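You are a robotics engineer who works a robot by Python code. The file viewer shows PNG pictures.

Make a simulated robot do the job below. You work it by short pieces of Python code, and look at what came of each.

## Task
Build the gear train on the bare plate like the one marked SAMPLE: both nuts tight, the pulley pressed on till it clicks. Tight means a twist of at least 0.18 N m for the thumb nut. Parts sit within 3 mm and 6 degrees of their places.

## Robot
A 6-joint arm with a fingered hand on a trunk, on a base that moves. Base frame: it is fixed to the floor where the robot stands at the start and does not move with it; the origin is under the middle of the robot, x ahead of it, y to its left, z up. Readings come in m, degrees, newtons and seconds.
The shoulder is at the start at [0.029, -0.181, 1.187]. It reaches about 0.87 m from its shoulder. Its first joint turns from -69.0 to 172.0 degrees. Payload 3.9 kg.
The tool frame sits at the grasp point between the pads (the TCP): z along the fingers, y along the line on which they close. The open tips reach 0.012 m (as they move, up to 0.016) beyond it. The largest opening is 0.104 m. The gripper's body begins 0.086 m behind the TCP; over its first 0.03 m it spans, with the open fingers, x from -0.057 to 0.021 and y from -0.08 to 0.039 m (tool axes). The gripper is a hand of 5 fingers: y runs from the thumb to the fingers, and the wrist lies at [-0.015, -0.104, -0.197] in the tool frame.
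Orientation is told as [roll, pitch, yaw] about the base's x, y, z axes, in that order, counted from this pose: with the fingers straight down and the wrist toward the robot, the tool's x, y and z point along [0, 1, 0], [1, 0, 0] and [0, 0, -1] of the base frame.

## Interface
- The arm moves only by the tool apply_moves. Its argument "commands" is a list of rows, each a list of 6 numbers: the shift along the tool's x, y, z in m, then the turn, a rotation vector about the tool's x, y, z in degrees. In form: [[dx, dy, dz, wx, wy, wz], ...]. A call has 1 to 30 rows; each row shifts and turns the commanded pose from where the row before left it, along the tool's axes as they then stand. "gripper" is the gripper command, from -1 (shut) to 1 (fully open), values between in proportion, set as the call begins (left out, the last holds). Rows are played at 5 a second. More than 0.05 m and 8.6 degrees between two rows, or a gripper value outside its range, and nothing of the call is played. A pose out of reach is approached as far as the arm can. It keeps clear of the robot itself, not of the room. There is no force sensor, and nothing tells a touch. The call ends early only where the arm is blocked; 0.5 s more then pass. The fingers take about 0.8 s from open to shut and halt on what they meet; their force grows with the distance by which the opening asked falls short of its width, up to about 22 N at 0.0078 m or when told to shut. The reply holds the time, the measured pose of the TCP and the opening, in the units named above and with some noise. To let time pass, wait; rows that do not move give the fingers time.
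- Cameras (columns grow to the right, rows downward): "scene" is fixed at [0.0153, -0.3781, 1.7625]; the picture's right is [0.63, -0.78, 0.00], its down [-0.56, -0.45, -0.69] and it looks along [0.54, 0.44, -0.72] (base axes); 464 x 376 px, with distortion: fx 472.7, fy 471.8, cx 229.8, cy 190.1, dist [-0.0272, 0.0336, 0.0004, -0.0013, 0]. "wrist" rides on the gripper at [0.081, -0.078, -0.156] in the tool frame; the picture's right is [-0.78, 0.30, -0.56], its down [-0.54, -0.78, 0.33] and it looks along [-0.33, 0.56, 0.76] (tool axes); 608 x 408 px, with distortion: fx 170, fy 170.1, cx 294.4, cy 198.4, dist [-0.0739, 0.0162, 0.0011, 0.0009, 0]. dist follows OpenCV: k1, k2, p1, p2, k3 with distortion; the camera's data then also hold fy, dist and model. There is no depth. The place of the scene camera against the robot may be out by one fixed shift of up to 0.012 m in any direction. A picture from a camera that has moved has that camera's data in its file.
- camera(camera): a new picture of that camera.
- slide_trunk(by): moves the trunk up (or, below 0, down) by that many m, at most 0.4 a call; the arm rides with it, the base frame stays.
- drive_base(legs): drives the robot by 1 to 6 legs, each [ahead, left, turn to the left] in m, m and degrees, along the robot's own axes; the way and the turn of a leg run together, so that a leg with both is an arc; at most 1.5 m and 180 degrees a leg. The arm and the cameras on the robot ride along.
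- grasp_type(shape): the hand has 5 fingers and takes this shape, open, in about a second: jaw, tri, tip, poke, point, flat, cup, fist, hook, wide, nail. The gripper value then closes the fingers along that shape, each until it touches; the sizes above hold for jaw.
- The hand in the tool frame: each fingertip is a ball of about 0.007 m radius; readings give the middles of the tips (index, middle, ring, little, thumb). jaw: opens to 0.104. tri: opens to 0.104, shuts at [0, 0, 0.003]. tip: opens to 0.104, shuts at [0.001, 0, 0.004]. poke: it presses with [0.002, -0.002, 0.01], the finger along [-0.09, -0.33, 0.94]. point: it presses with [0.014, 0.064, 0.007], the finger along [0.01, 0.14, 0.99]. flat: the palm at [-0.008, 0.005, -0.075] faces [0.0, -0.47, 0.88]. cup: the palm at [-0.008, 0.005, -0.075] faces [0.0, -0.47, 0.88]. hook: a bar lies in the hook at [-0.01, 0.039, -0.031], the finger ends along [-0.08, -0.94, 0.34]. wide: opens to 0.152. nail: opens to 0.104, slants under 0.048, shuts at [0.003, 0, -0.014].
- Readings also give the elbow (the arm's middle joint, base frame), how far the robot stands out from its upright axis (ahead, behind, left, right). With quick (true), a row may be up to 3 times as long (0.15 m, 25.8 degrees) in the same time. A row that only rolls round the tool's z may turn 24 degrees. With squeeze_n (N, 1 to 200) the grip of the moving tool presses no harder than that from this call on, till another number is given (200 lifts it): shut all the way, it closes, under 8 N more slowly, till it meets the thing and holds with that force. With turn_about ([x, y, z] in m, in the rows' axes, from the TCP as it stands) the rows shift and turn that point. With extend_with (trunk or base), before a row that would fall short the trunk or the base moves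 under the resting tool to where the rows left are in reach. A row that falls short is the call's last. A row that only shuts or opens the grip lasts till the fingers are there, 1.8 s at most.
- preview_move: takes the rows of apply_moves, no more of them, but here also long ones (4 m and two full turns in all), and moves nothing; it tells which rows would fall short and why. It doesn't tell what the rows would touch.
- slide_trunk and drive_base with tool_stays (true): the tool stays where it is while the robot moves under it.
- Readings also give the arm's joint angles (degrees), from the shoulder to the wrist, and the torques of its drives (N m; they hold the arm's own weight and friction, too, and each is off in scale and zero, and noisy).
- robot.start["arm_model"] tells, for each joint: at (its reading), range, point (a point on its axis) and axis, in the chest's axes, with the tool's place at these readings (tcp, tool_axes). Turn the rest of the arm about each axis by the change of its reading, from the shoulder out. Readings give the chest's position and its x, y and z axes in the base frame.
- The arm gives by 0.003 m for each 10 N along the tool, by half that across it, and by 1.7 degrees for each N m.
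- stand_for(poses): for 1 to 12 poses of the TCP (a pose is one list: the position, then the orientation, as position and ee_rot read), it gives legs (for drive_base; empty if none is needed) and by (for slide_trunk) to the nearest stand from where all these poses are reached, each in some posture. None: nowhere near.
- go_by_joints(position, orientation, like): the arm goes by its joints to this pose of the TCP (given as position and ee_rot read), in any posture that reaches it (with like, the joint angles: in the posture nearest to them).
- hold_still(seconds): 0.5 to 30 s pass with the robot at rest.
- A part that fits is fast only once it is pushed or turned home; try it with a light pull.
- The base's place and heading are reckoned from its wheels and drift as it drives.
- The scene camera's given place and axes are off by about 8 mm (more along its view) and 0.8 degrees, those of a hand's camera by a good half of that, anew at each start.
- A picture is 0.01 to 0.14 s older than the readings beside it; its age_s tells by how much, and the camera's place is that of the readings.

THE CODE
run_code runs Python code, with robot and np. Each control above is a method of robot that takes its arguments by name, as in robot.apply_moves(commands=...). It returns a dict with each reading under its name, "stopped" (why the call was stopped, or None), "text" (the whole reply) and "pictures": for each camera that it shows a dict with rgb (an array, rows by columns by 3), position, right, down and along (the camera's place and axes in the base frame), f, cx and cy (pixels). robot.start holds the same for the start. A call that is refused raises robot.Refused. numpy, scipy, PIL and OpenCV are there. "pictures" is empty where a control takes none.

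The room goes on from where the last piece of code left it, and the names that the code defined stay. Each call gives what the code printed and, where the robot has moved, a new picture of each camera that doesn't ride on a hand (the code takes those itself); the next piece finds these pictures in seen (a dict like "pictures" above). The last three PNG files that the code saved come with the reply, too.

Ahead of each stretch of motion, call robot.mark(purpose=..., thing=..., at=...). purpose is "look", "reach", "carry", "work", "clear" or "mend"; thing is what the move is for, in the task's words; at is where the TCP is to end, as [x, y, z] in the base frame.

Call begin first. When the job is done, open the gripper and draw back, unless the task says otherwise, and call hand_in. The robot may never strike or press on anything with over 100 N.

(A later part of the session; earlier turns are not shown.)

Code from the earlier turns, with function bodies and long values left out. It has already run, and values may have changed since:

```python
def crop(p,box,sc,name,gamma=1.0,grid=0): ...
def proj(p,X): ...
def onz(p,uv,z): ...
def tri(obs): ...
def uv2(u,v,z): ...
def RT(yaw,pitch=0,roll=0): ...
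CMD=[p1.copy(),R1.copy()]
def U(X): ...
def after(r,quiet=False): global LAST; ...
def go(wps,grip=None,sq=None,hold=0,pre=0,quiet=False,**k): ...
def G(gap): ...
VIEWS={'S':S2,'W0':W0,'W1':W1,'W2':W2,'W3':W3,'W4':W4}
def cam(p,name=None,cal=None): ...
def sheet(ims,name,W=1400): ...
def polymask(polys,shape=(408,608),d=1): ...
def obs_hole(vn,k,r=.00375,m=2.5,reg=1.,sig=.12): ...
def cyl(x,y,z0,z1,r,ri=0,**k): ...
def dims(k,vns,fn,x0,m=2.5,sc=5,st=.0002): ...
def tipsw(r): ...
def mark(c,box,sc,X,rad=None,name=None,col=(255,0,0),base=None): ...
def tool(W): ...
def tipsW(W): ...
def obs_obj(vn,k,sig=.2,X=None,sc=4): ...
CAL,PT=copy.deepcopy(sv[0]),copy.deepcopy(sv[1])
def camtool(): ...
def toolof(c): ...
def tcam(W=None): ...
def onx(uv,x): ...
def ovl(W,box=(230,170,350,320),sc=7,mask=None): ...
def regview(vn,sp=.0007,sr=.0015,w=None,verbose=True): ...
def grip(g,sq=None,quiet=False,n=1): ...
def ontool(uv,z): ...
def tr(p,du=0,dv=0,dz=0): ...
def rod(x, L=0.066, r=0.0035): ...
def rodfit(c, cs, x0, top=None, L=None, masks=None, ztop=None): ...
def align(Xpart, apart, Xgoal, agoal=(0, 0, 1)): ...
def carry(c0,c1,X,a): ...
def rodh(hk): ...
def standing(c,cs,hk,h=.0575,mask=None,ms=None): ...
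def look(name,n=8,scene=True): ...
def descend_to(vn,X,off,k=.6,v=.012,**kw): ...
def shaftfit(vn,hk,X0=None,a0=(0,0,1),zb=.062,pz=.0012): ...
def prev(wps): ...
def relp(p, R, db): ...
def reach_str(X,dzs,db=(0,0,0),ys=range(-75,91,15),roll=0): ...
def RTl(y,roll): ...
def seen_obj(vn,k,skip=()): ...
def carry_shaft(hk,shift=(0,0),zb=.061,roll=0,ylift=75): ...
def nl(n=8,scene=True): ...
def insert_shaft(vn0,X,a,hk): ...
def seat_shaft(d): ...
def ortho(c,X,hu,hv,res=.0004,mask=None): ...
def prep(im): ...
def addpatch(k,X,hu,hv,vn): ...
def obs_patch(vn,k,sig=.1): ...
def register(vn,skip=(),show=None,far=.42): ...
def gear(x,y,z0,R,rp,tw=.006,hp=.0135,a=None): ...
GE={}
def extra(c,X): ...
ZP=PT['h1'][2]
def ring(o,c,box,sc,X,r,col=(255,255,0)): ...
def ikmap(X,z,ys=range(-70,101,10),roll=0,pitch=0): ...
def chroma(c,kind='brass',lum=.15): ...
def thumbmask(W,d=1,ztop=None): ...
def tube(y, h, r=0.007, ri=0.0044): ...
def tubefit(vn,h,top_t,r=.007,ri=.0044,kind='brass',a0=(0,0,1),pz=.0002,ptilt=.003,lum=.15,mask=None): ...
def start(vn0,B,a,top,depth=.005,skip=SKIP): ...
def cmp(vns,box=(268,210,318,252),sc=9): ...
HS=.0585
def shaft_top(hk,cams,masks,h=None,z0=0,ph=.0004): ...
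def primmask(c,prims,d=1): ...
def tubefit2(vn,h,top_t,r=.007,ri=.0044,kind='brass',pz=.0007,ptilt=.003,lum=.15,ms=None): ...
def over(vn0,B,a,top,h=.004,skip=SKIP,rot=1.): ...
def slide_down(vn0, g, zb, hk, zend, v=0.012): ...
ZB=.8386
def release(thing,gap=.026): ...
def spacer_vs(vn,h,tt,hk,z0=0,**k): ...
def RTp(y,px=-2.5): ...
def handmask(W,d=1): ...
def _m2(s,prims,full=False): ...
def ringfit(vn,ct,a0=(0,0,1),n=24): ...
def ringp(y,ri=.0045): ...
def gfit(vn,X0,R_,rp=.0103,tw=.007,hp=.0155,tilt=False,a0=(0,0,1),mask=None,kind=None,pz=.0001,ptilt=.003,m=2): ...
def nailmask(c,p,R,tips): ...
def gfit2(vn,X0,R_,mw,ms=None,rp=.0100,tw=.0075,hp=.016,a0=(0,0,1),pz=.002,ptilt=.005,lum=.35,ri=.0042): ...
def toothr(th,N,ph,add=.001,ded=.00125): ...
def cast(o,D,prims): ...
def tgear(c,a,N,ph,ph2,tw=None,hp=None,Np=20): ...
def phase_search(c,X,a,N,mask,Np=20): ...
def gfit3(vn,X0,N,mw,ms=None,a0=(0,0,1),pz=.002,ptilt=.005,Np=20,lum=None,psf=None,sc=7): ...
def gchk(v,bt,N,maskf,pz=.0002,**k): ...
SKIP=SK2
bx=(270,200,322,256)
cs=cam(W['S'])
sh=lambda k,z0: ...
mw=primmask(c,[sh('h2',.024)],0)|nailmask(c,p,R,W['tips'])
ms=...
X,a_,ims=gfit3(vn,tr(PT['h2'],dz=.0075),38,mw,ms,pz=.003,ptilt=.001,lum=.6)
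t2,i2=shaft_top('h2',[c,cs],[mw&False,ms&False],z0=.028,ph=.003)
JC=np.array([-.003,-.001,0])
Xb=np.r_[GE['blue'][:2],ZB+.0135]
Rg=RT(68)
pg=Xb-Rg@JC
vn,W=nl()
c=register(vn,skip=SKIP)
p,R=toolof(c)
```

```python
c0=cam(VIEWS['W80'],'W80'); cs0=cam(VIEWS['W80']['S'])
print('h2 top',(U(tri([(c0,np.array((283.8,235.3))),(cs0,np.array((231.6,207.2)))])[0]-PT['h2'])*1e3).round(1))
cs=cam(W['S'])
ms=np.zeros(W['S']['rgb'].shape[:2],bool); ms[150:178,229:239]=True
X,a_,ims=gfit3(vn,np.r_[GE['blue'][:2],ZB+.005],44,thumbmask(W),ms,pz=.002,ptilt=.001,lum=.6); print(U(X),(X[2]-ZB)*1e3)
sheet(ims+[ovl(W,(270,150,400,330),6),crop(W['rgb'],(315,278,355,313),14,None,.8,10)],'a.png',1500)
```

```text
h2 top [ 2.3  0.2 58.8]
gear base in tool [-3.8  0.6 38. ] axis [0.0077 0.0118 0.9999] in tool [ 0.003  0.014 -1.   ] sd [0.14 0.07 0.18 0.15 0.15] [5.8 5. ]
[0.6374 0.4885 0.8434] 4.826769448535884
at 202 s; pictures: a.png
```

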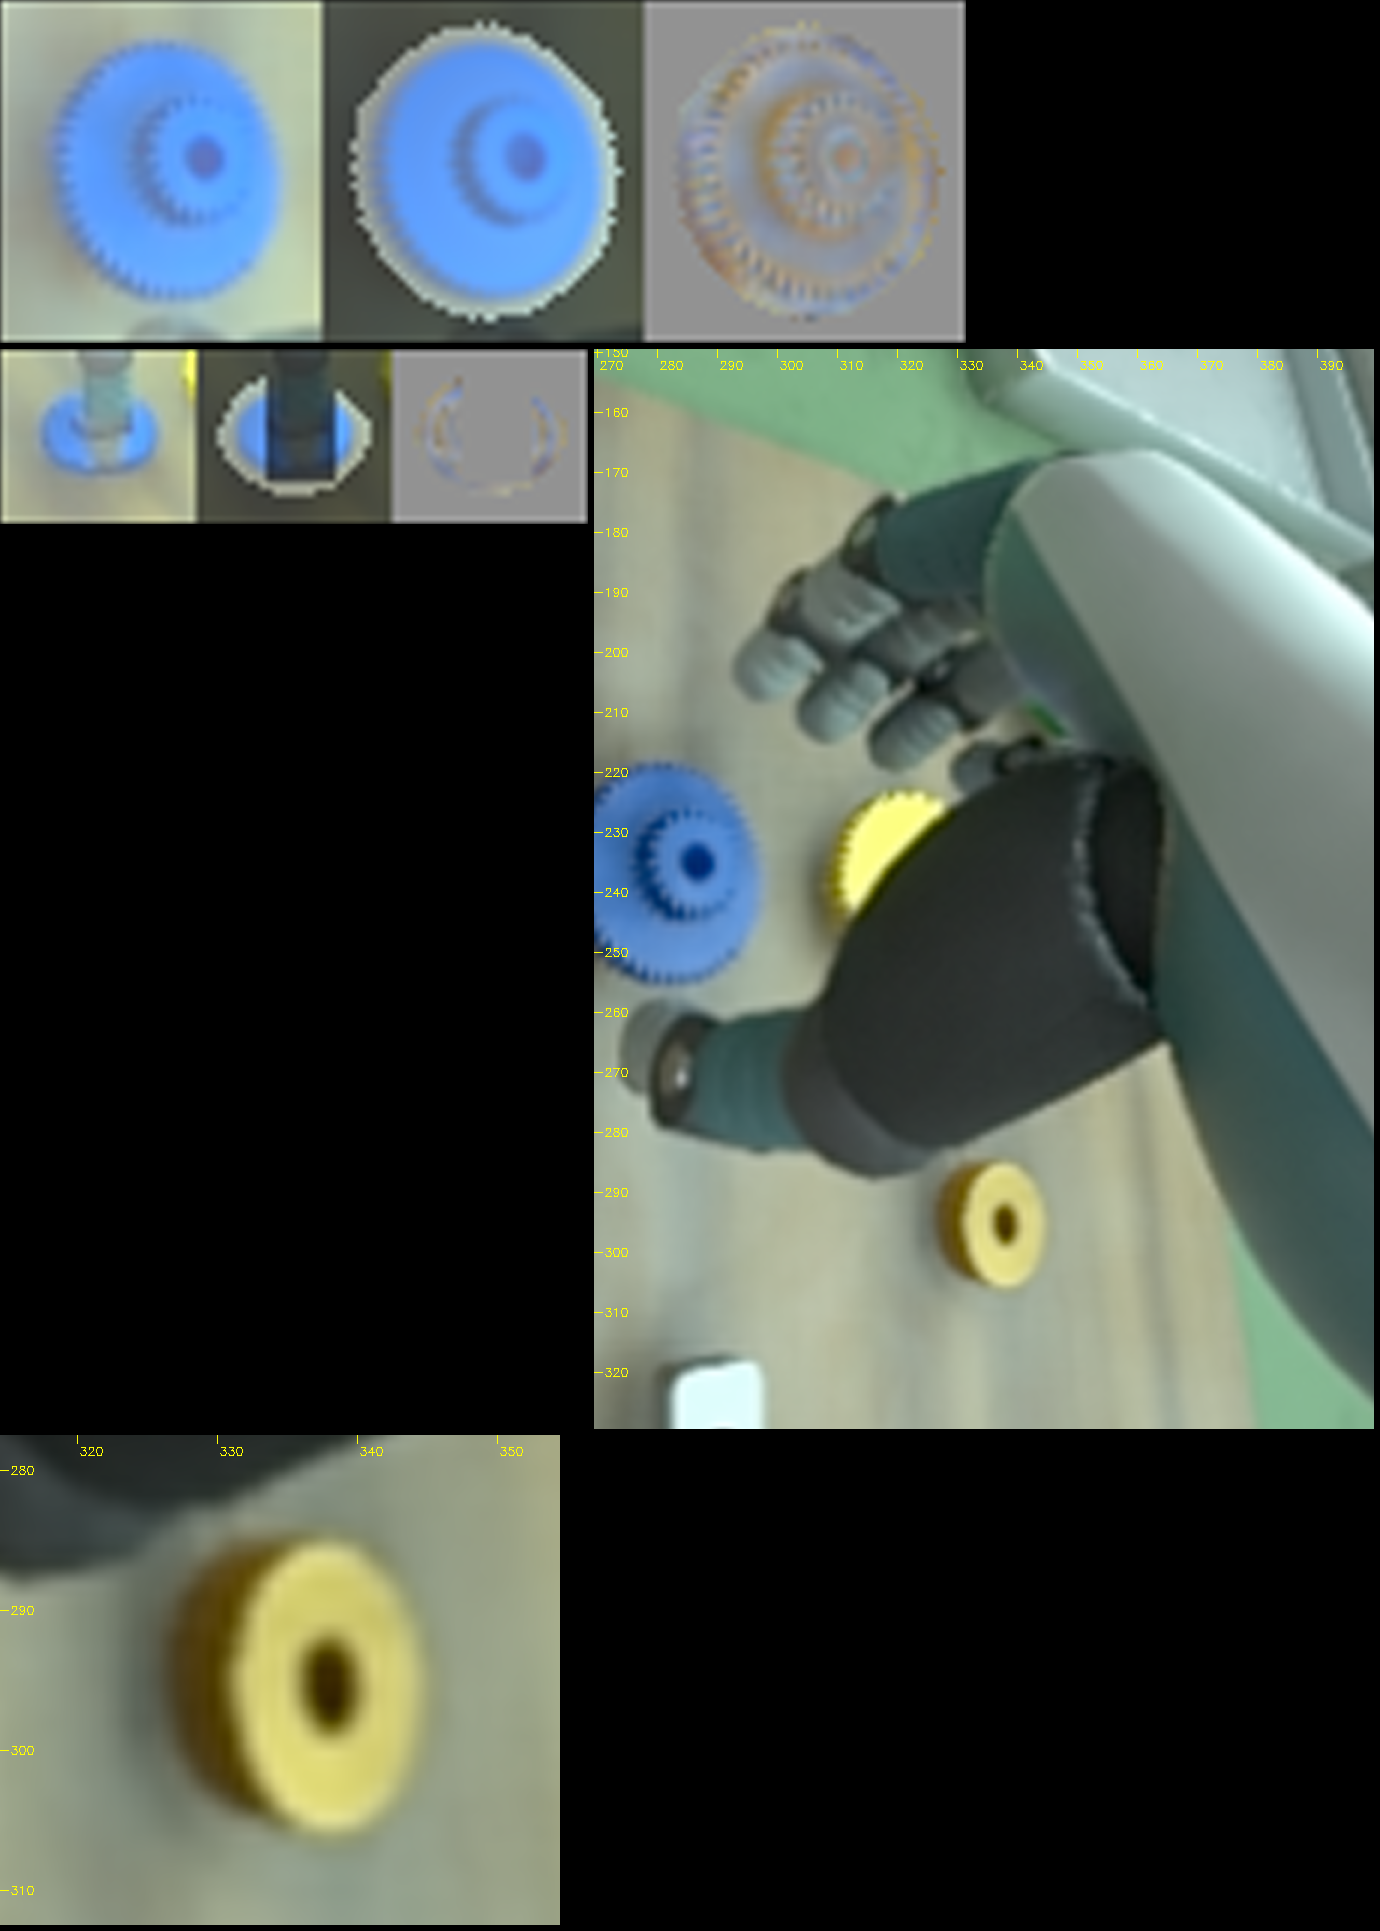

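```python
descend_to(vn,X,(-.002,-.0006,.0083),k=.6,v=.012)
vn,W=nl(4,False); c=register(vn,skip=SKIP); p,R=toolof(c); print('gear in tool',(R.T@(X-p)*1e3).round(1),W['tq'])
sheet([ovl(W,(245,175,355,295),7)],'a.png',1500)
```

```text
t 203.1 uvz [0.6378 0.4908 0.8516] rpy [0.2, 0.1, 45.7] err mm [1.8 0.5 0.7] deg [-0.02  0.22 -0.1 ] gap 0.0591 q [24.7, 4.9, 0.0, 76.6, 37.9, -85.0, -63.5] 
W82 tips [[6.1, 36.4, 3.9], [-10.8, 37.1, 3.4], [-0.5, -38.8, 3.6]]
W82 n 1 rms 0.03 [] true tool [0.6367 0.4903 0.8509] vs cam [-0.4  0.7 -0.5] vs reading [-1.1 -0.5 -0.7] vs cmd [ 0.7  0.1 -0. ]
gear in tool [-1.3 -1.4  7.5] [11.32, 2.0, 1.85, 6.42, 0.1, 0.49, -0.03]
at 203 s; pictures: scene, a.png
```

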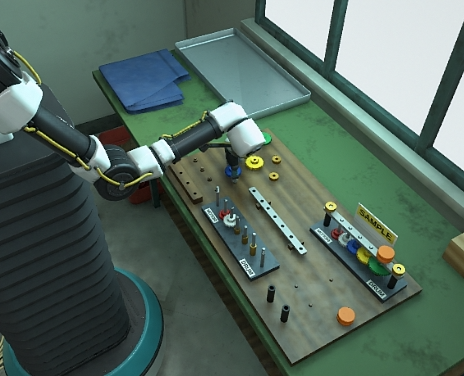

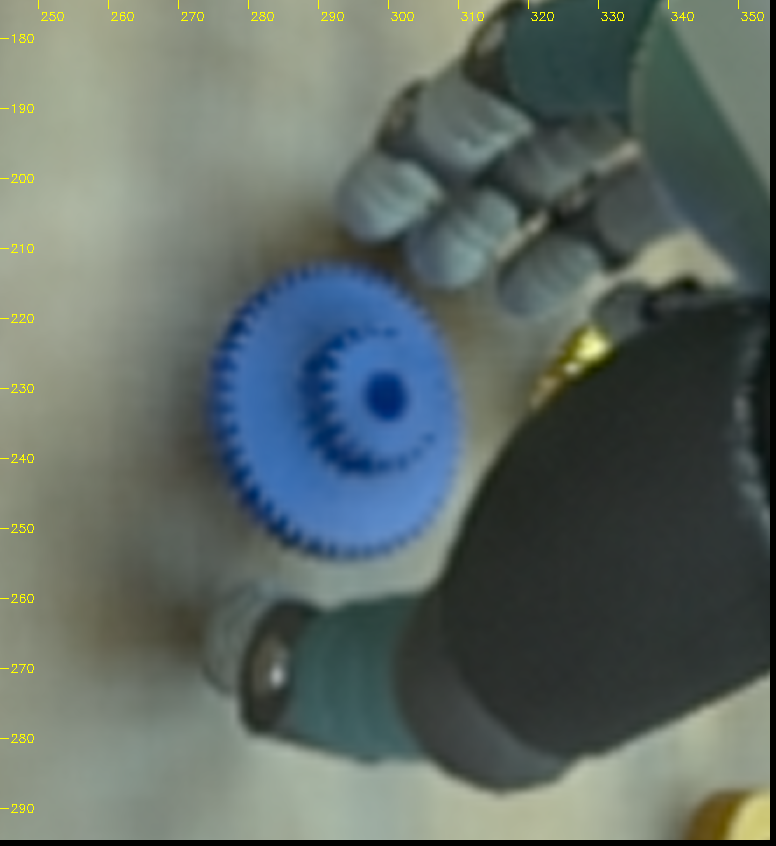

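```python
grip(G(.036),5)
robot.mark(purpose='carry',thing='blue gear',at=tr(PT['h3'],dz=.0225).tolist())
go([(tr(CMD[0],dz=.008),CMD[1],.005),(tr(CMD[0],dz=.03),CMD[1],.012)])
vn,W=nl(); c=register(vn,skip=SKIP); p,R=toolof(c)
def jawmask(c,p,R,tips):
    tp=p+tips@R.T; pr=[dict(ball=tp[i],r=.0074) for i in range(5)]+[dict(ball=tp[4]+R@[0,-.003,-.008],r=.008),dict(ball=tp[4]+R@[0,-.004,-.016],r=.008)]
    return primmask(c,pr,0)|thumbmask(dict(VIEWS[vn],tips=tips),d=0)
B,a,ims=gchk(vn,np.array([-.0013,-.001,.0075]),44,jawmask,pz=.0004,ptilt=.002)
sheet([ovl(W,(245,175,355,295),7)]+ims,'a.png',1900)
```

```text
t 204.7 uvz [0.638  0.4903 0.8518] rpy [0.2, 0.1, 45.6] err mm [2.  0.1 0.9] deg [-0.02  0.22 -0.2 ] gap 0.0381 q [24.7, 4.9, 0.0, 76.7, 37.9, -85.0, -63.4] 
t 206.2 uvz [0.6364 0.4892 0.8813] rpy [0.1, 0.0, 45.6] err mm [ 0.4 -1.   0.4] deg [ 0.04  0.09 -0.2 ] gap 0.0379 q [24.6, 5.2, 0.0, 82.2, 38.0, -89.3, -60.1] 
W83 tips [[6.2, 25.2, 3.1], [-11.8, 24.4, 4.3], [-0.1, -26.3, 3.3]]
W83 n 3 rms 0.07 [] true tool [0.6356 0.4905 0.8809] vs cam [-0.7  0.9  0. ] vs reading [-0.9  1.3 -0.4] vs cmd [-0.5  0.3 -0. ]
gear base in tool [-1.3 -0.9  7.4] axis [0.0161 0.0133 0.9998] in tool [-0.006  0.018 -1.   ] sd [0.21 0.11 0.24 0.21 0.22] [6.7]
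at 206 s; pictures: scene, a.png
```

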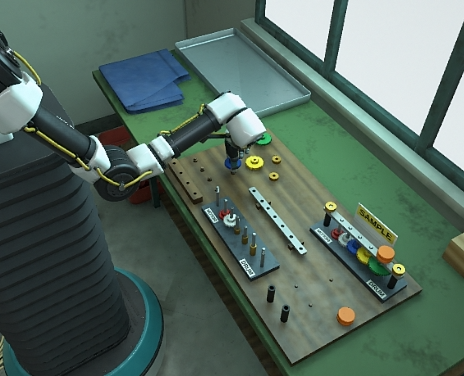

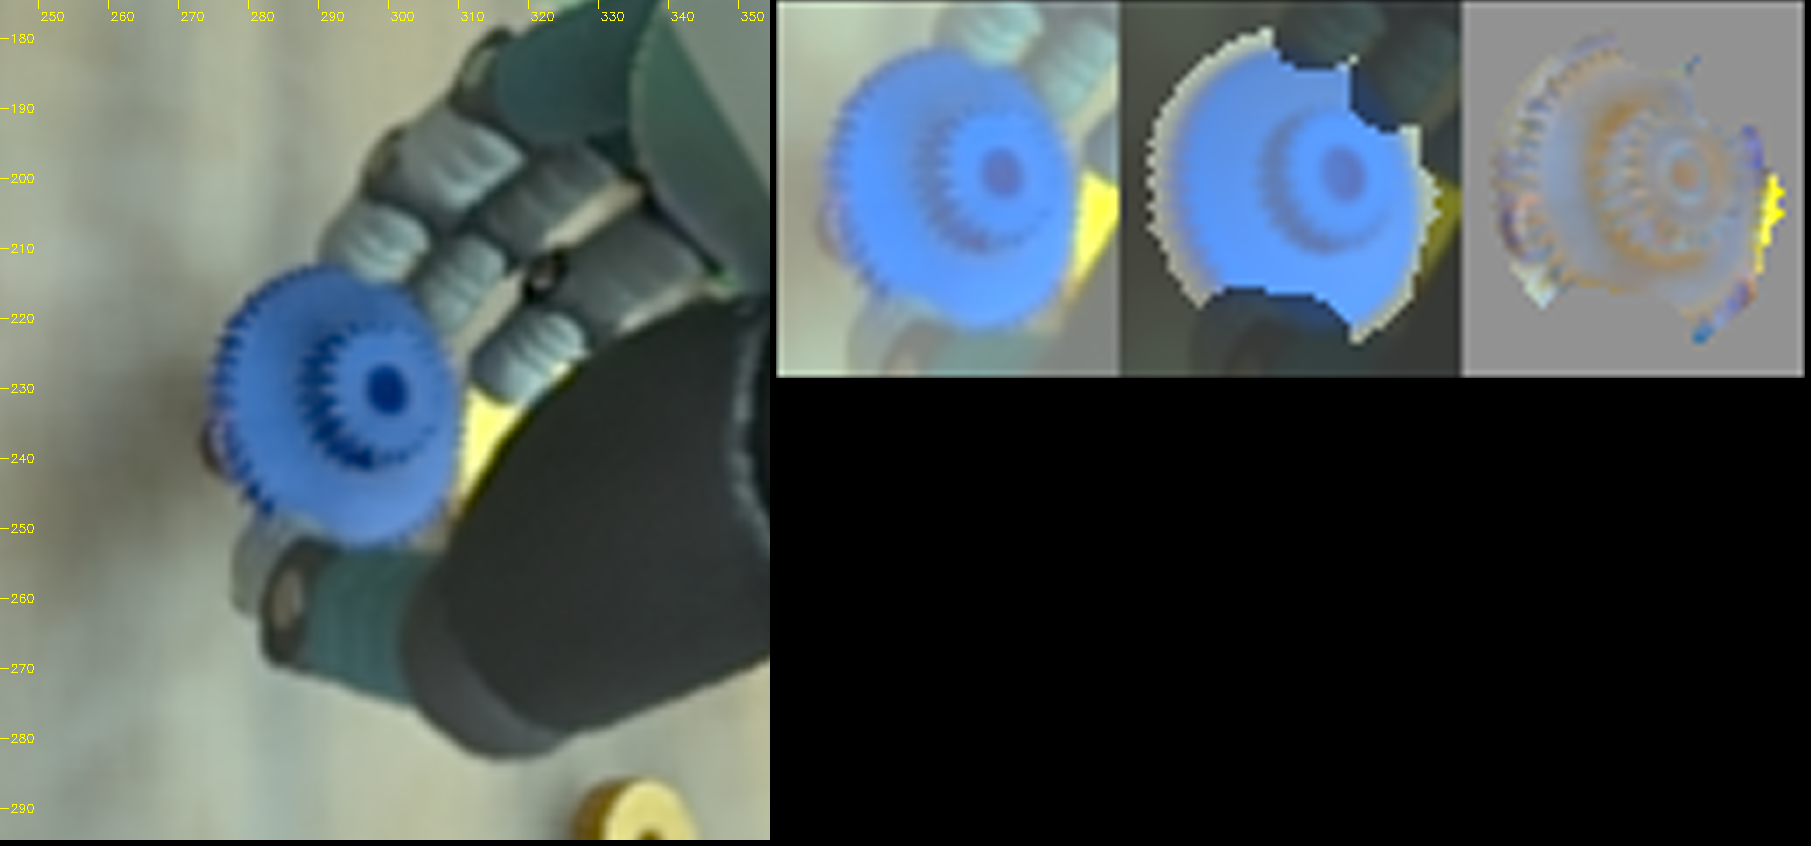

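```python
cs=cam(W['S']); bt=R.T@(B-p)
ims=[]
for k in ['h1','h2','h3','h4']:
    t=tr(PT[k],dz=HS); print(k,proj(c,t)[0].round(1),proj(cs,t)[0].round(1))
sheet([crop(W['rgb'],(200,290,400,408),6,None,.7,10),crop(W['S'],(210,190,275,260),9,None,.7,10)],'a.png',1900)
```

```text
h1 [ 61.2 693.5] [225.1 199.9]
h2 [-467.1 2139.5] [230.8 207.6]
h3 [-6156.7 19679.3] [237.4 216.5]
h4 [-177052.2  628932.7] [244.9 226.6]
at 206 s; pictures: a.png
```

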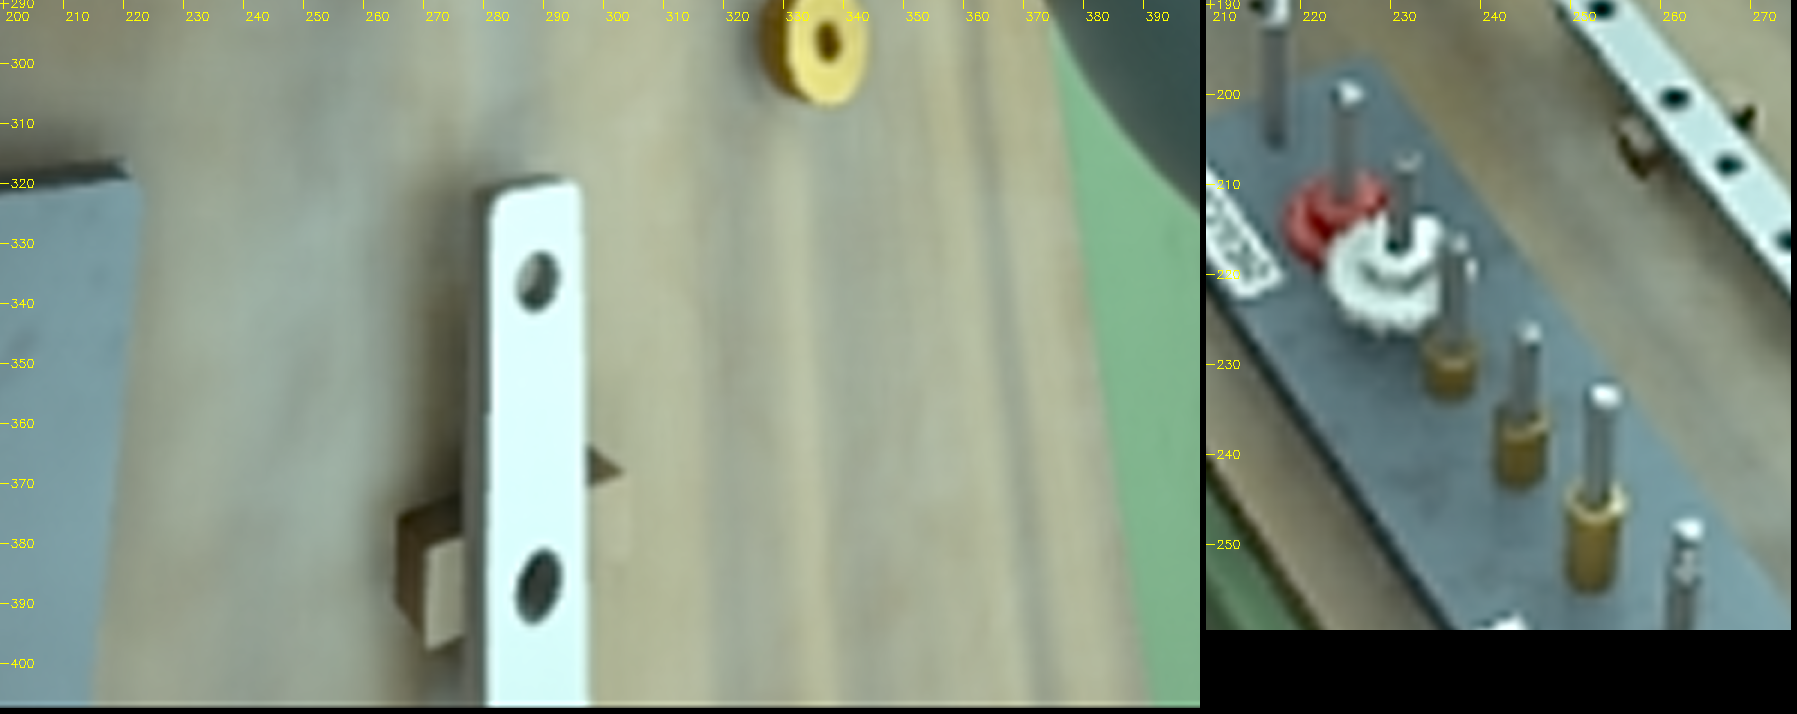

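```python
Rg=RT(20); T0=tr(PT['h3'],dz=HS); ph=tr(T0,du=.016,dv=.002,dz=.024)-Rg@bt
go([(uv2(.625,.45,.925),RT(60),.025),(uv2(.585,.35,.950),RT(33),.035),(ph,Rg,.025)])
vn,W=nl(); c=register(vn,skip=SKIP); p,R=toolof(c); cs=cam(W['S'])
B,a,ims=gchk(vn,bt,44,jawmask,pz=.0003,ptilt=.002)
print(proj(c,T0)[0],proj(cs,T0)[0])
sheet([ovl(W,(235,175,355,295),7),crop(W['S'],(210,190,275,260),9,None,.7,10)]+ims,'a.png',1600)
```

```text
t 209.4 uvz [0.5538 0.2947 0.9417] rpy [0.4, 0.0, -2.2] err mm [ 1.2  0.6 -0.4] deg [ 0.38  0.14 -0.  ] gap 0.0361 q [-6.8, 44.8, 0.0, 115.2, 44.6, -64.0, 1.6] 
W84 tips [[6.2, 25.2, 3.1], [-11.8, 24.4, 4.3], [-0.6, -28.4, 3.2]]
W84 n 9 rms 0.08 [] true tool [0.5536 0.2949 0.9426] vs cam [-0.6 -0.  -1. ] vs reading [-0.2  0.2  0.9] vs cmd [0.9 0.8 0.5]
gear base in tool [-1.3 -1.4  7.3] axis [ 0.0096 -0.0256  0.9996] in tool [-0.021  0.002 -1.   ] sd [0.19 0.18 0.22 0.31 0.27] [8.3]
[273.8934 248.1073] [237.4272 216.5214]
at 209 s; pictures: scene, a.png
```

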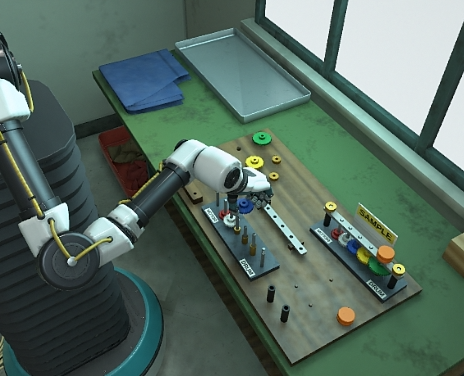

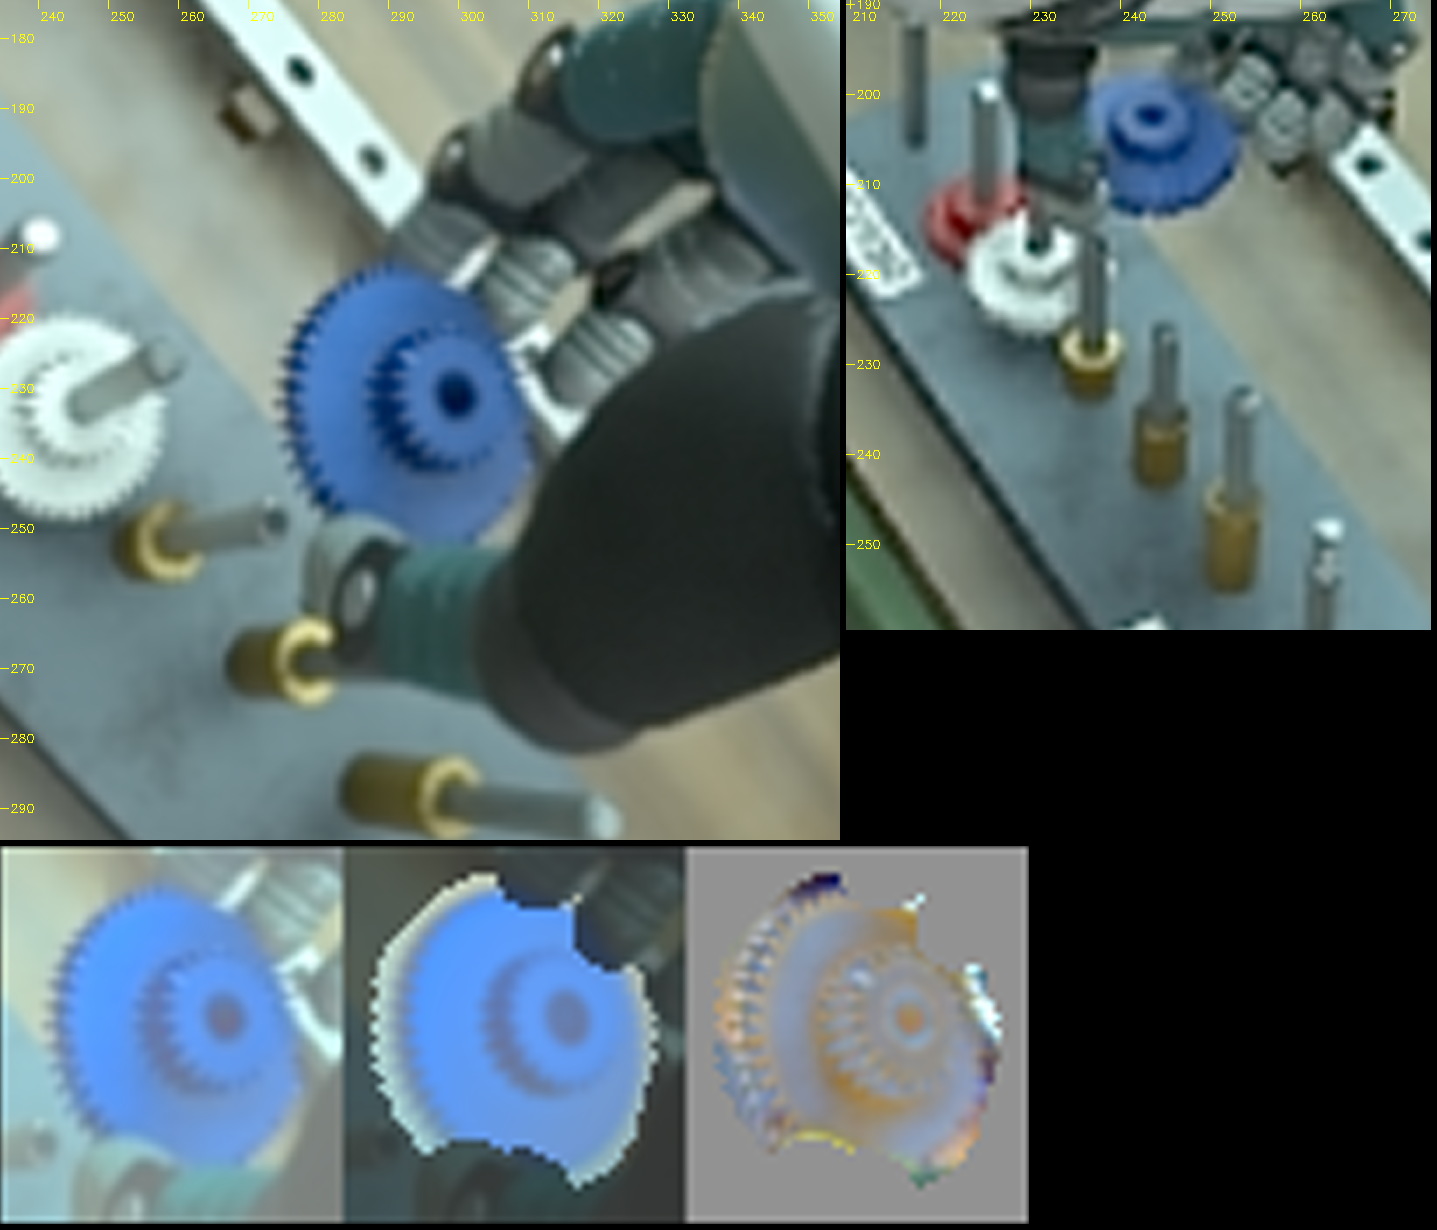

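```python
ms=np.zeros(W['S']['rgb'].shape[:2],bool); ms[190:217,226:239]=True; ms[190:203,246:262]=True
B3,a3,ims=gfit3(vn,B,44,jawmask(c,p,R,W['tips']),ms,pz=.002,ptilt=.002,lum=.6)
m0=np.zeros(W['S']['rgb'].shape[:2],bool)
top,i2=shaft_top('h3',[c],[jawmask(c,p,R,W['tips'])],z0=.02)
t_=onz(c,np.array([273.5,249.2]),T0[2]); print('by eye',(U(t_-PT['h3'])*1e3).round(1))
sheet([crop(VIEWS['W83']['rgb'],bx,10,None,.7,10),crop(W['rgb'],bx,10,None,.7,10),crop(W['rgb'],(248,238,284,262),16,None,.8,2)]+ims+i2,'a.png',1700)
```

```text
gear base in tool [-1.2 -1.5  7. ] axis [ 0.0069 -0.027   0.9996] in tool [-0.021 -0.001 -1.   ] sd [0.15 0.16 0.19 0.27 0.26] [8.4 6.9]
h3 foot [-0.1  0. ] top [-1.1 -1.  58.6] sd [0.29 0.29 0.34 0.42 0.39] rms [7.8]
by eye [[-1.3 -0.5 58.5]]
at 209 s; pictures: a.png
```

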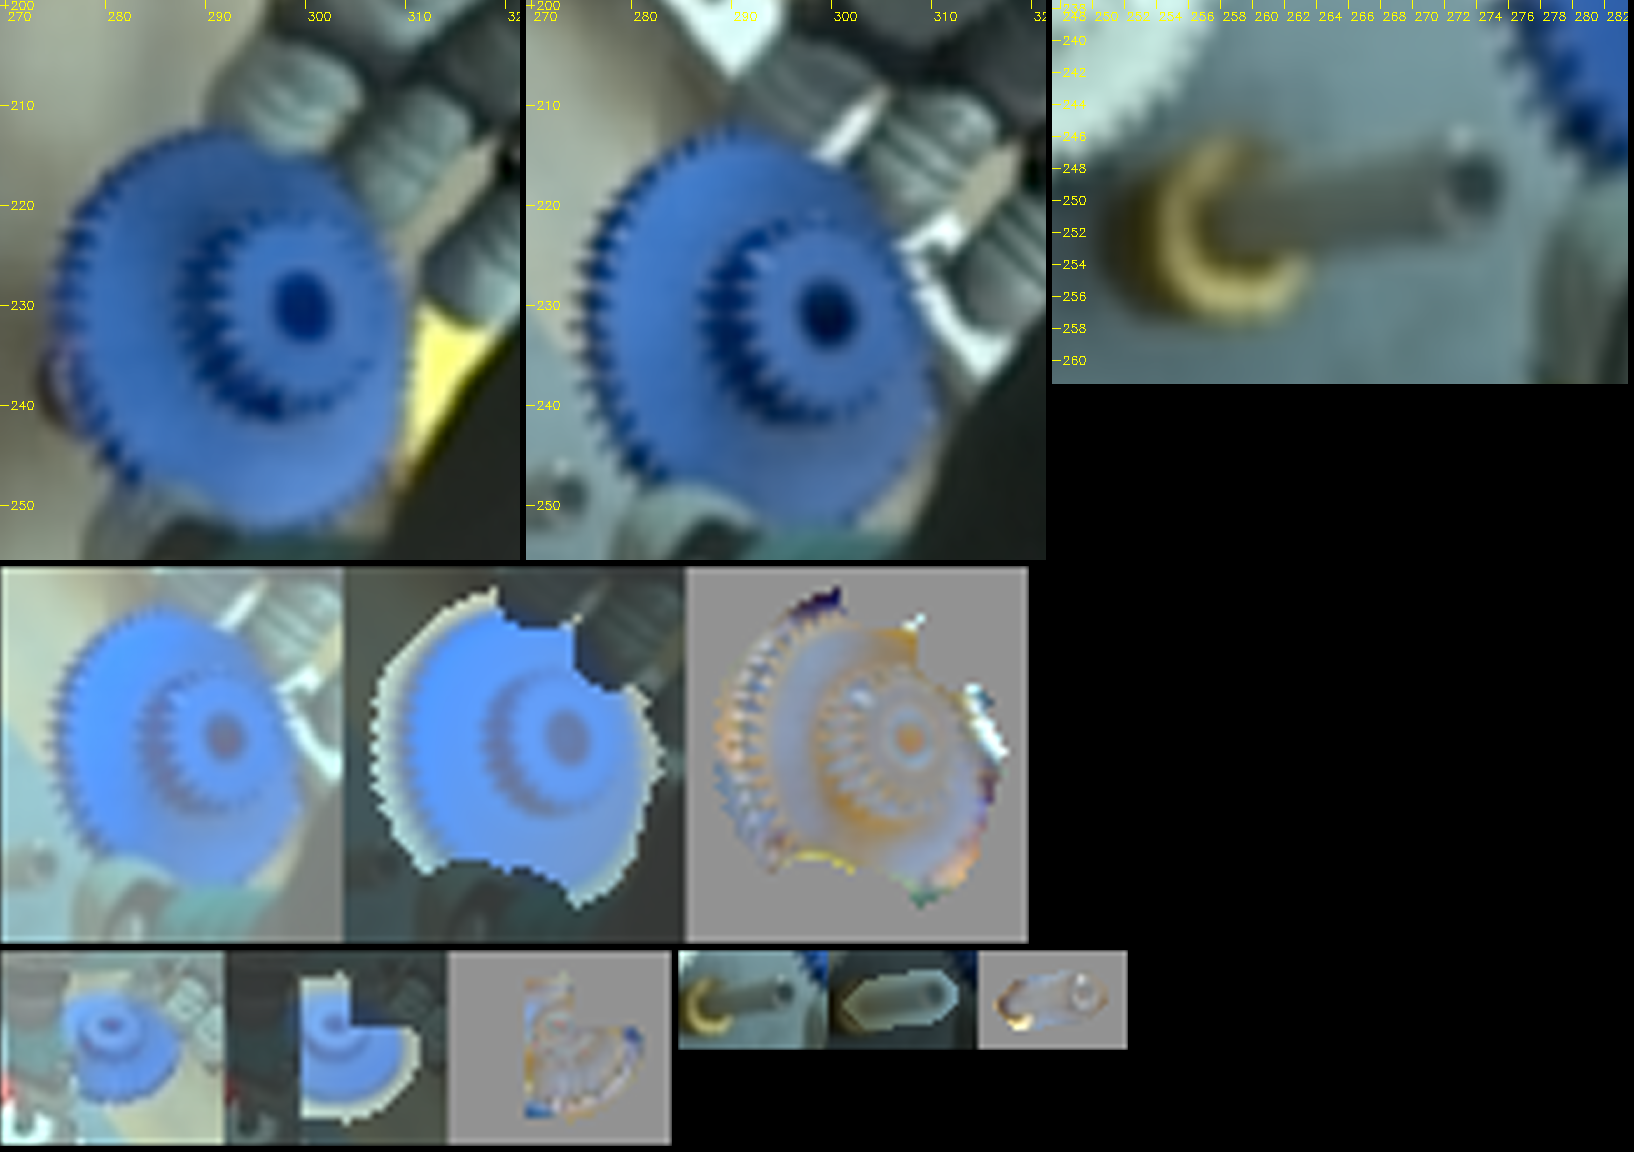

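```python
top=tr(PT['h3'],du=-.0011,dv=-.0007,dz=HS); B=(B+B3)/2; bt=R.T@(B-p)
vn,B,a=over(vn,B,a,top,h=.004,rot=0.)
W=VIEWS[vn]; c=cam(W,vn); p,R=toolof(c)
B2,a2,ims=gchk(vn,bt,44,jawmask,pz=.0002,ptilt=.001)
print('fit vs top',(U(B2-top)*1e3).round(2))
sheet([ovl(W,(255,175,345,300),6)]+ims,'a.png',1700)
```

```text
t 211.4 uvz [0.5365 0.2908 0.9216] rpy [0.4, 0.0, -2.2] err mm [-0.2 -0.7 -0. ] deg [ 0.38  0.14 -0.  ] gap 0.0378 q [-11.8, 46.2, 0.0, 115.3, 44.1, -59.0, 2.0] 
W85 tips [[6.2, 25.2, 3.1], [-11.8, 24.4, 4.3], [-0.6, -28.4, 3.2]]
W85 n 9 rms 0.1 [] true tool [0.5363 0.2905 0.9219] vs cam [-0.7  0.5  0.3] vs reading [-0.2 -0.3  0.3] vs cmd [-0.5 -1.   0.3]
pred vs top [ 0.22 -0.98  4.08] [ 0.0101 -0.0257  0.9996]
gear base in tool [-1.4 -2.1  7.1] axis [ 0.0522 -0.0269  0.9983] in tool [-0.036  0.041 -0.999] sd [0.14 0.14 0.16 0.23 0.21] [7.4]
fit vs top [-0.37 -1.3   4.13]
at 211 s; pictures: scene, a.png
```

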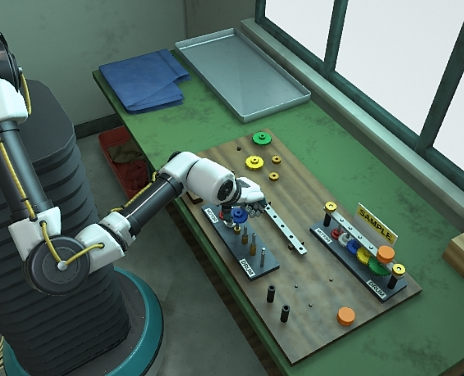

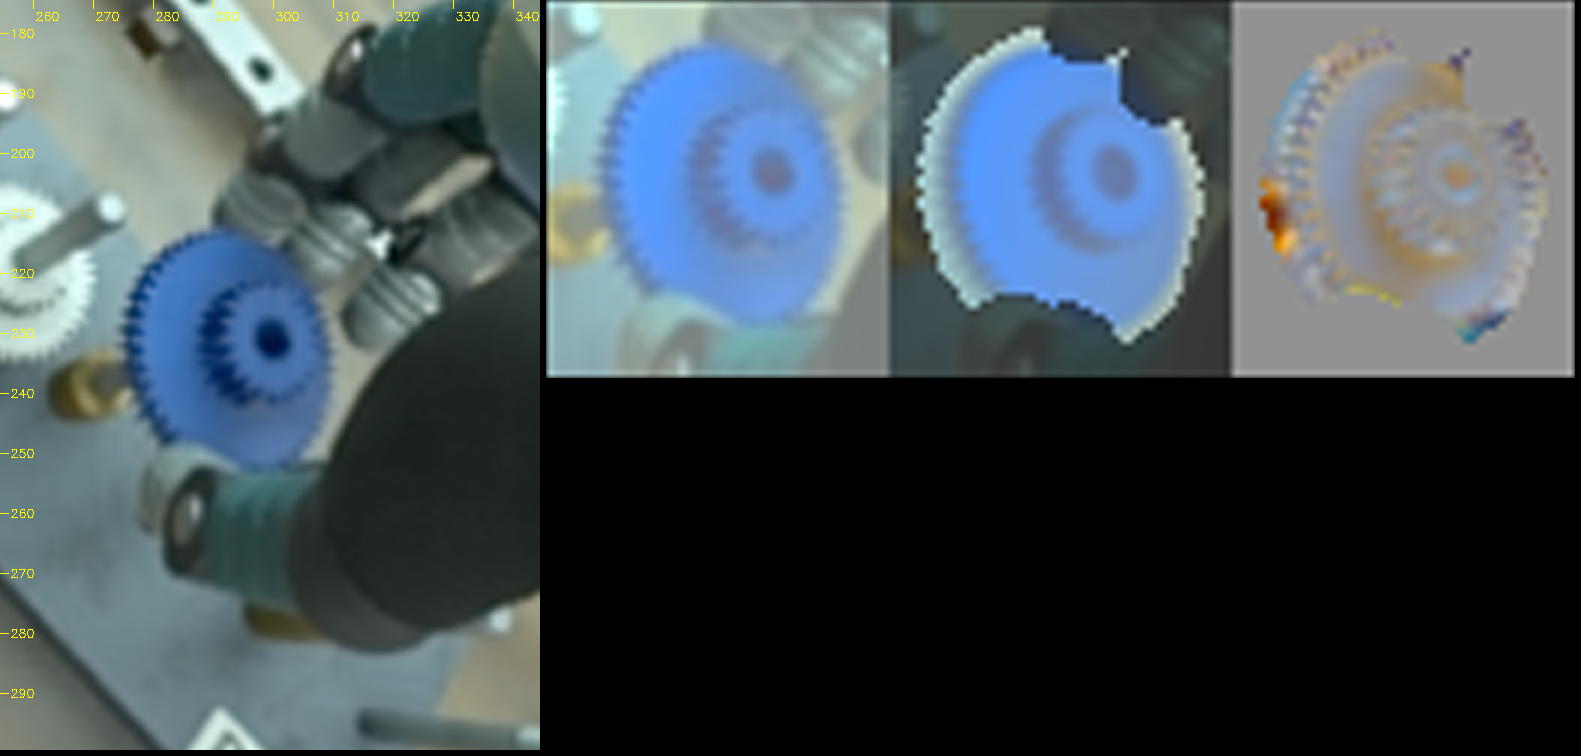

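```python
Bm=(B+B2)/2; bt=R.T@(Bm-p); Wp=W
vn,B,a=start(vn,Bm,a,top,depth=.006)
W=VIEWS[vn]; c=cam(W,vn); p,R=toolof(c); print(W['tq'],Wp['tq'])
sheet([ovl(W,(255,175,345,300),6),crop(W['rgb'],bx,10,None,.8,10),crop(128+2*(W['rgb']-Wp['rgb']),bx,10,None,1.,10)],'a.png',1700)
```

```text
t 212.9 uvz [0.536  0.2921 0.9101] rpy [0.3, 0.0, -2.2] err mm [-0.8 -0.5 -1.4] deg [ 0.28  0.1  -0.  ] gap 0.037 q [-11.2, 43.7, 0.0, 113.9, 43.1, -59.3, 0.1] 
W86 tips [[6.2, 25.2, 3.1], [-11.8, 24.4, 4.3], [0.3, -27.1, 3.3]]
W86 n 9 rms 0.11 [] true tool [0.5369 0.2921 0.9114] vs cam [ 0.9 -0.4 -0.2] vs reading [0.9 0.  1.3] vs cmd [ 0.1 -0.5 -0.2]
pred vs top [ 0.53  0.48 -6.43] [ 0.0092 -0.0249  0.9996]
[4.89, 9.5, 1.79, 5.27, -1.16, 0.87, 0.05] [4.63, 9.55, 1.84, 4.76, -1.22, 0.88, 0.01]
at 213 s; pictures: scene, a.png
```

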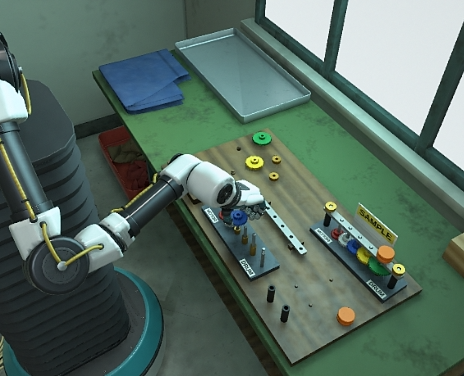

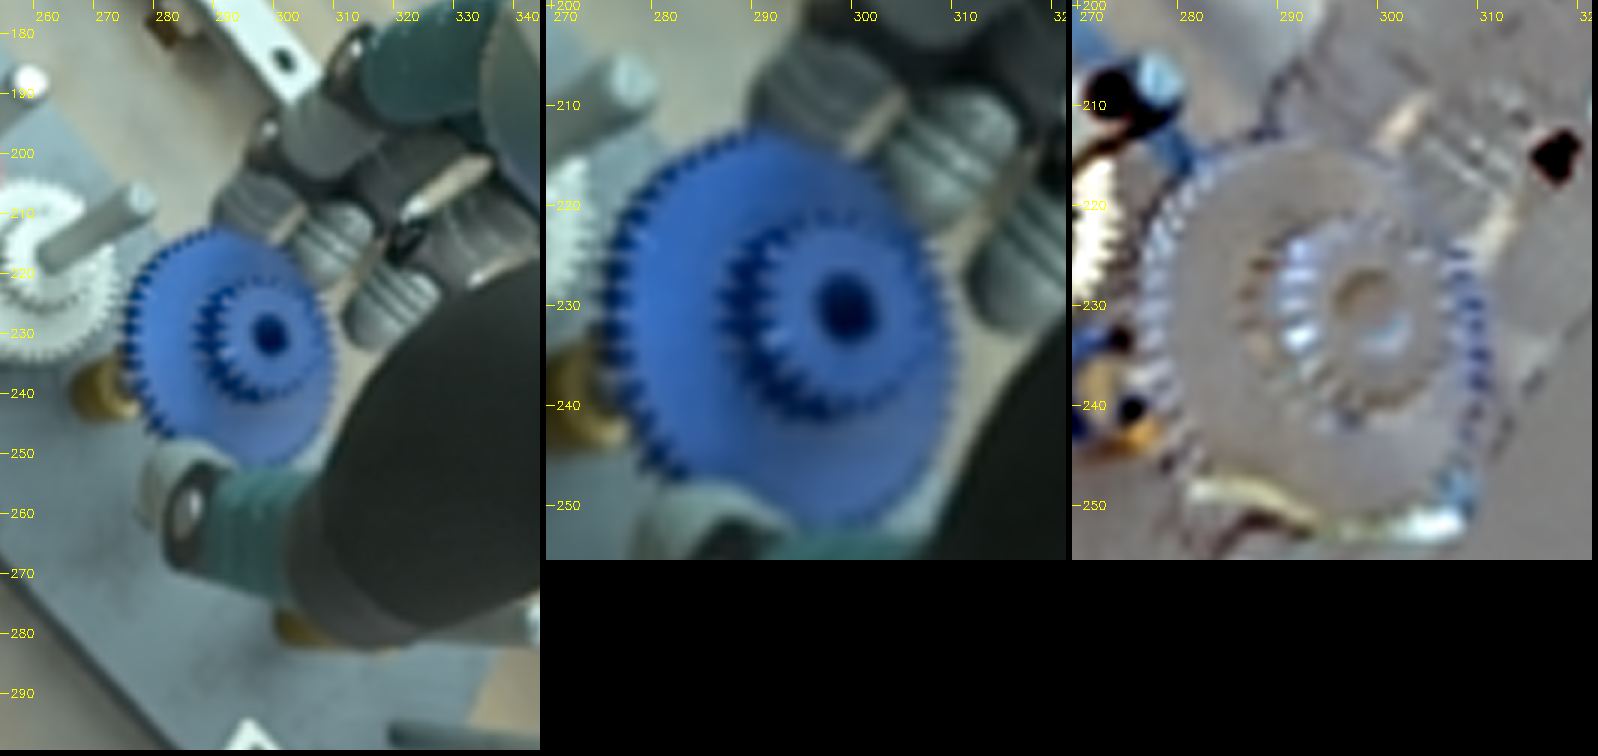

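```python
Wp=W
vn=slide_down(vn,B,B[2],'h3',ZP+.0152,v=.010)
W=VIEWS[vn]; c=cam(W,vn); p,R=toolof(c); print('pred base',(U(p+R@bt-PT['h3'])*1e3).round(1),W['tq'])
sheet([ovl(W,(255,175,345,300),6),crop(W['rgb'],bx,10,None,.8,10),crop(128+2*(W['rgb']-Wp['rgb']),bx,10,None,1.,10)],'a.png',1700)
```

```text
off axis [-0.6 -0.2] down 36.9
t 214.9 uvz [0.5363 0.2916 0.8754] rpy [0.3, 0.0, -2.2] err mm [-1.  -1.1  0.7] deg [ 0.28  0.1  -0.  ] gap 0.0376 q [-10.1, 38.0, 0.0, 108.5, 41.1, -57.8, -5.9] 
W87 tips [[6.2, 25.2, 3.1], [-11.8, 24.4, 4.3], [0.2, -27.9, 2.7]]
W87 n 8 rms 0.09 [] true tool [0.5374 0.2924 0.8755] vs cam [ 0.2 -0.  -0.4] vs reading [1.2 0.7 0.1] vs cmd [ 0.2 -0.4  0.8]
pred base [-0.   0.1 16.1] [4.76, 8.87, 2.15, 5.36, -0.99, 0.93, 0.03]
at 215 s; pictures: scene, a.png
```

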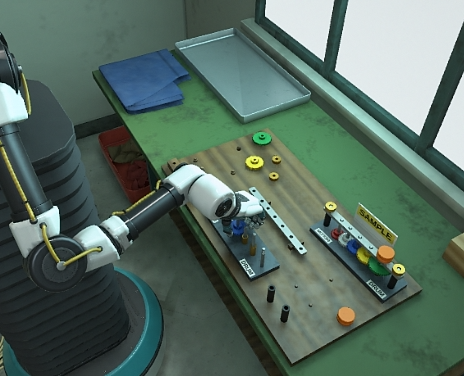

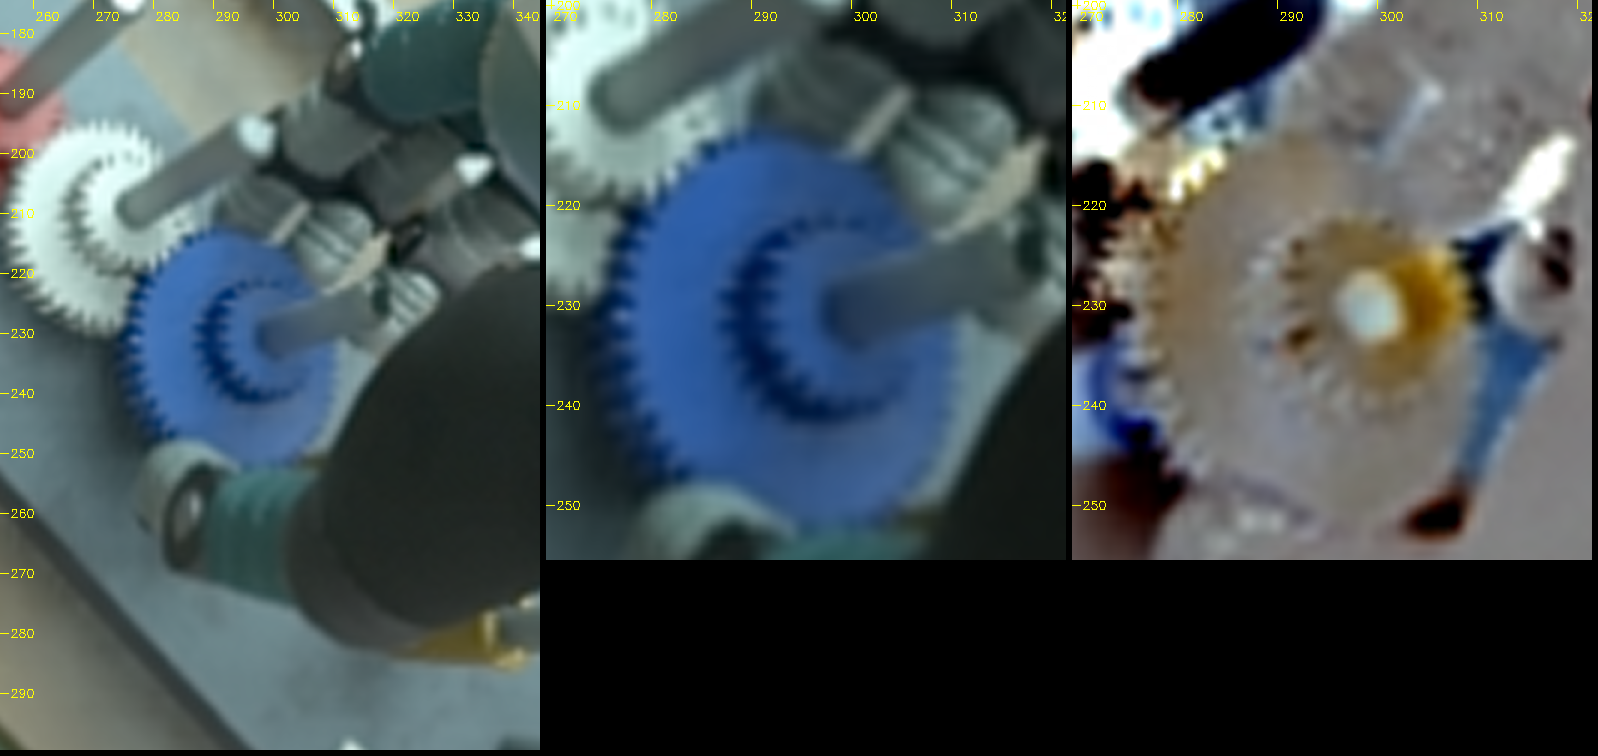

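```python
release('blue gear',.064)
go([(tr(CMD[0],dz=.01),CMD[1],.008),(tr(CMD[0],dz=.064),CMD[1],.025)],quiet=True)
vb,Wb=nl(); cb=register(vb,skip=SKIP)
Xy=np.r_[GE['yel'][:2],ZB+.005]; Rg=RT(45); pg=Xy-Rg@np.array([-.002,-.0006,.008])
robot.mark(purpose='reach',thing='yellow gear',at=pg.tolist())
go([(uv2(.59,.345,.945),RT(28),.035),(tr(pg,du=-.012,dv=-.015,dz=.06),Rg,.04),(tr(pg,dz=.028),Rg,.02)])
vn,W=nl(); c=register(vn,skip=SKIP); p,R=toolof(c); cs=cam(W['S'])
sheet([ovl(Wb,(225,185,335,305),6),ovl(W,(235,175,365,315),5),crop(W['S'],(195,125,295,265),6,None,.7,10)],'a.png',2000)
```

```text
W88 tips [[5.9, 38.6, 3.5], [-11.2, 39.1, 3.8], [-1.2, -40.6, 2.4]]
W88 n 9 rms 0.07 [] true tool [0.5383 0.293  0.9391] vs cam [-0.5 -0.6  0. ] vs reading [-0.2 -0.  -0.4] vs cmd [1.  0.3 0.5]
t 221.1 uvz [0.706  0.4895 0.8785] rpy [0.2, 0.1, 22.5] err mm [ 0.9  0.2 -1.1] deg [ 0.07  0.21 -0.3 ] gap 0.0644 q [31.2, 2.0, 0.0, 70.5, 26.4, -73.8, -42.8] 
W89 tips [[5.9, 38.6, 3.5], [-11.2, 39.1, 3.8], [-1.2, -40.6, 2.4]]
W89 n 1 rms 0.02 [] true tool [0.7055 0.4896 0.8796] vs cam [-0.4 -0.2 -0. ] vs reading [-0.4  0.1  1.1] vs cmd [ 0.5  0.3 -0. ]
at 221 s; pictures: scene, a.png
```

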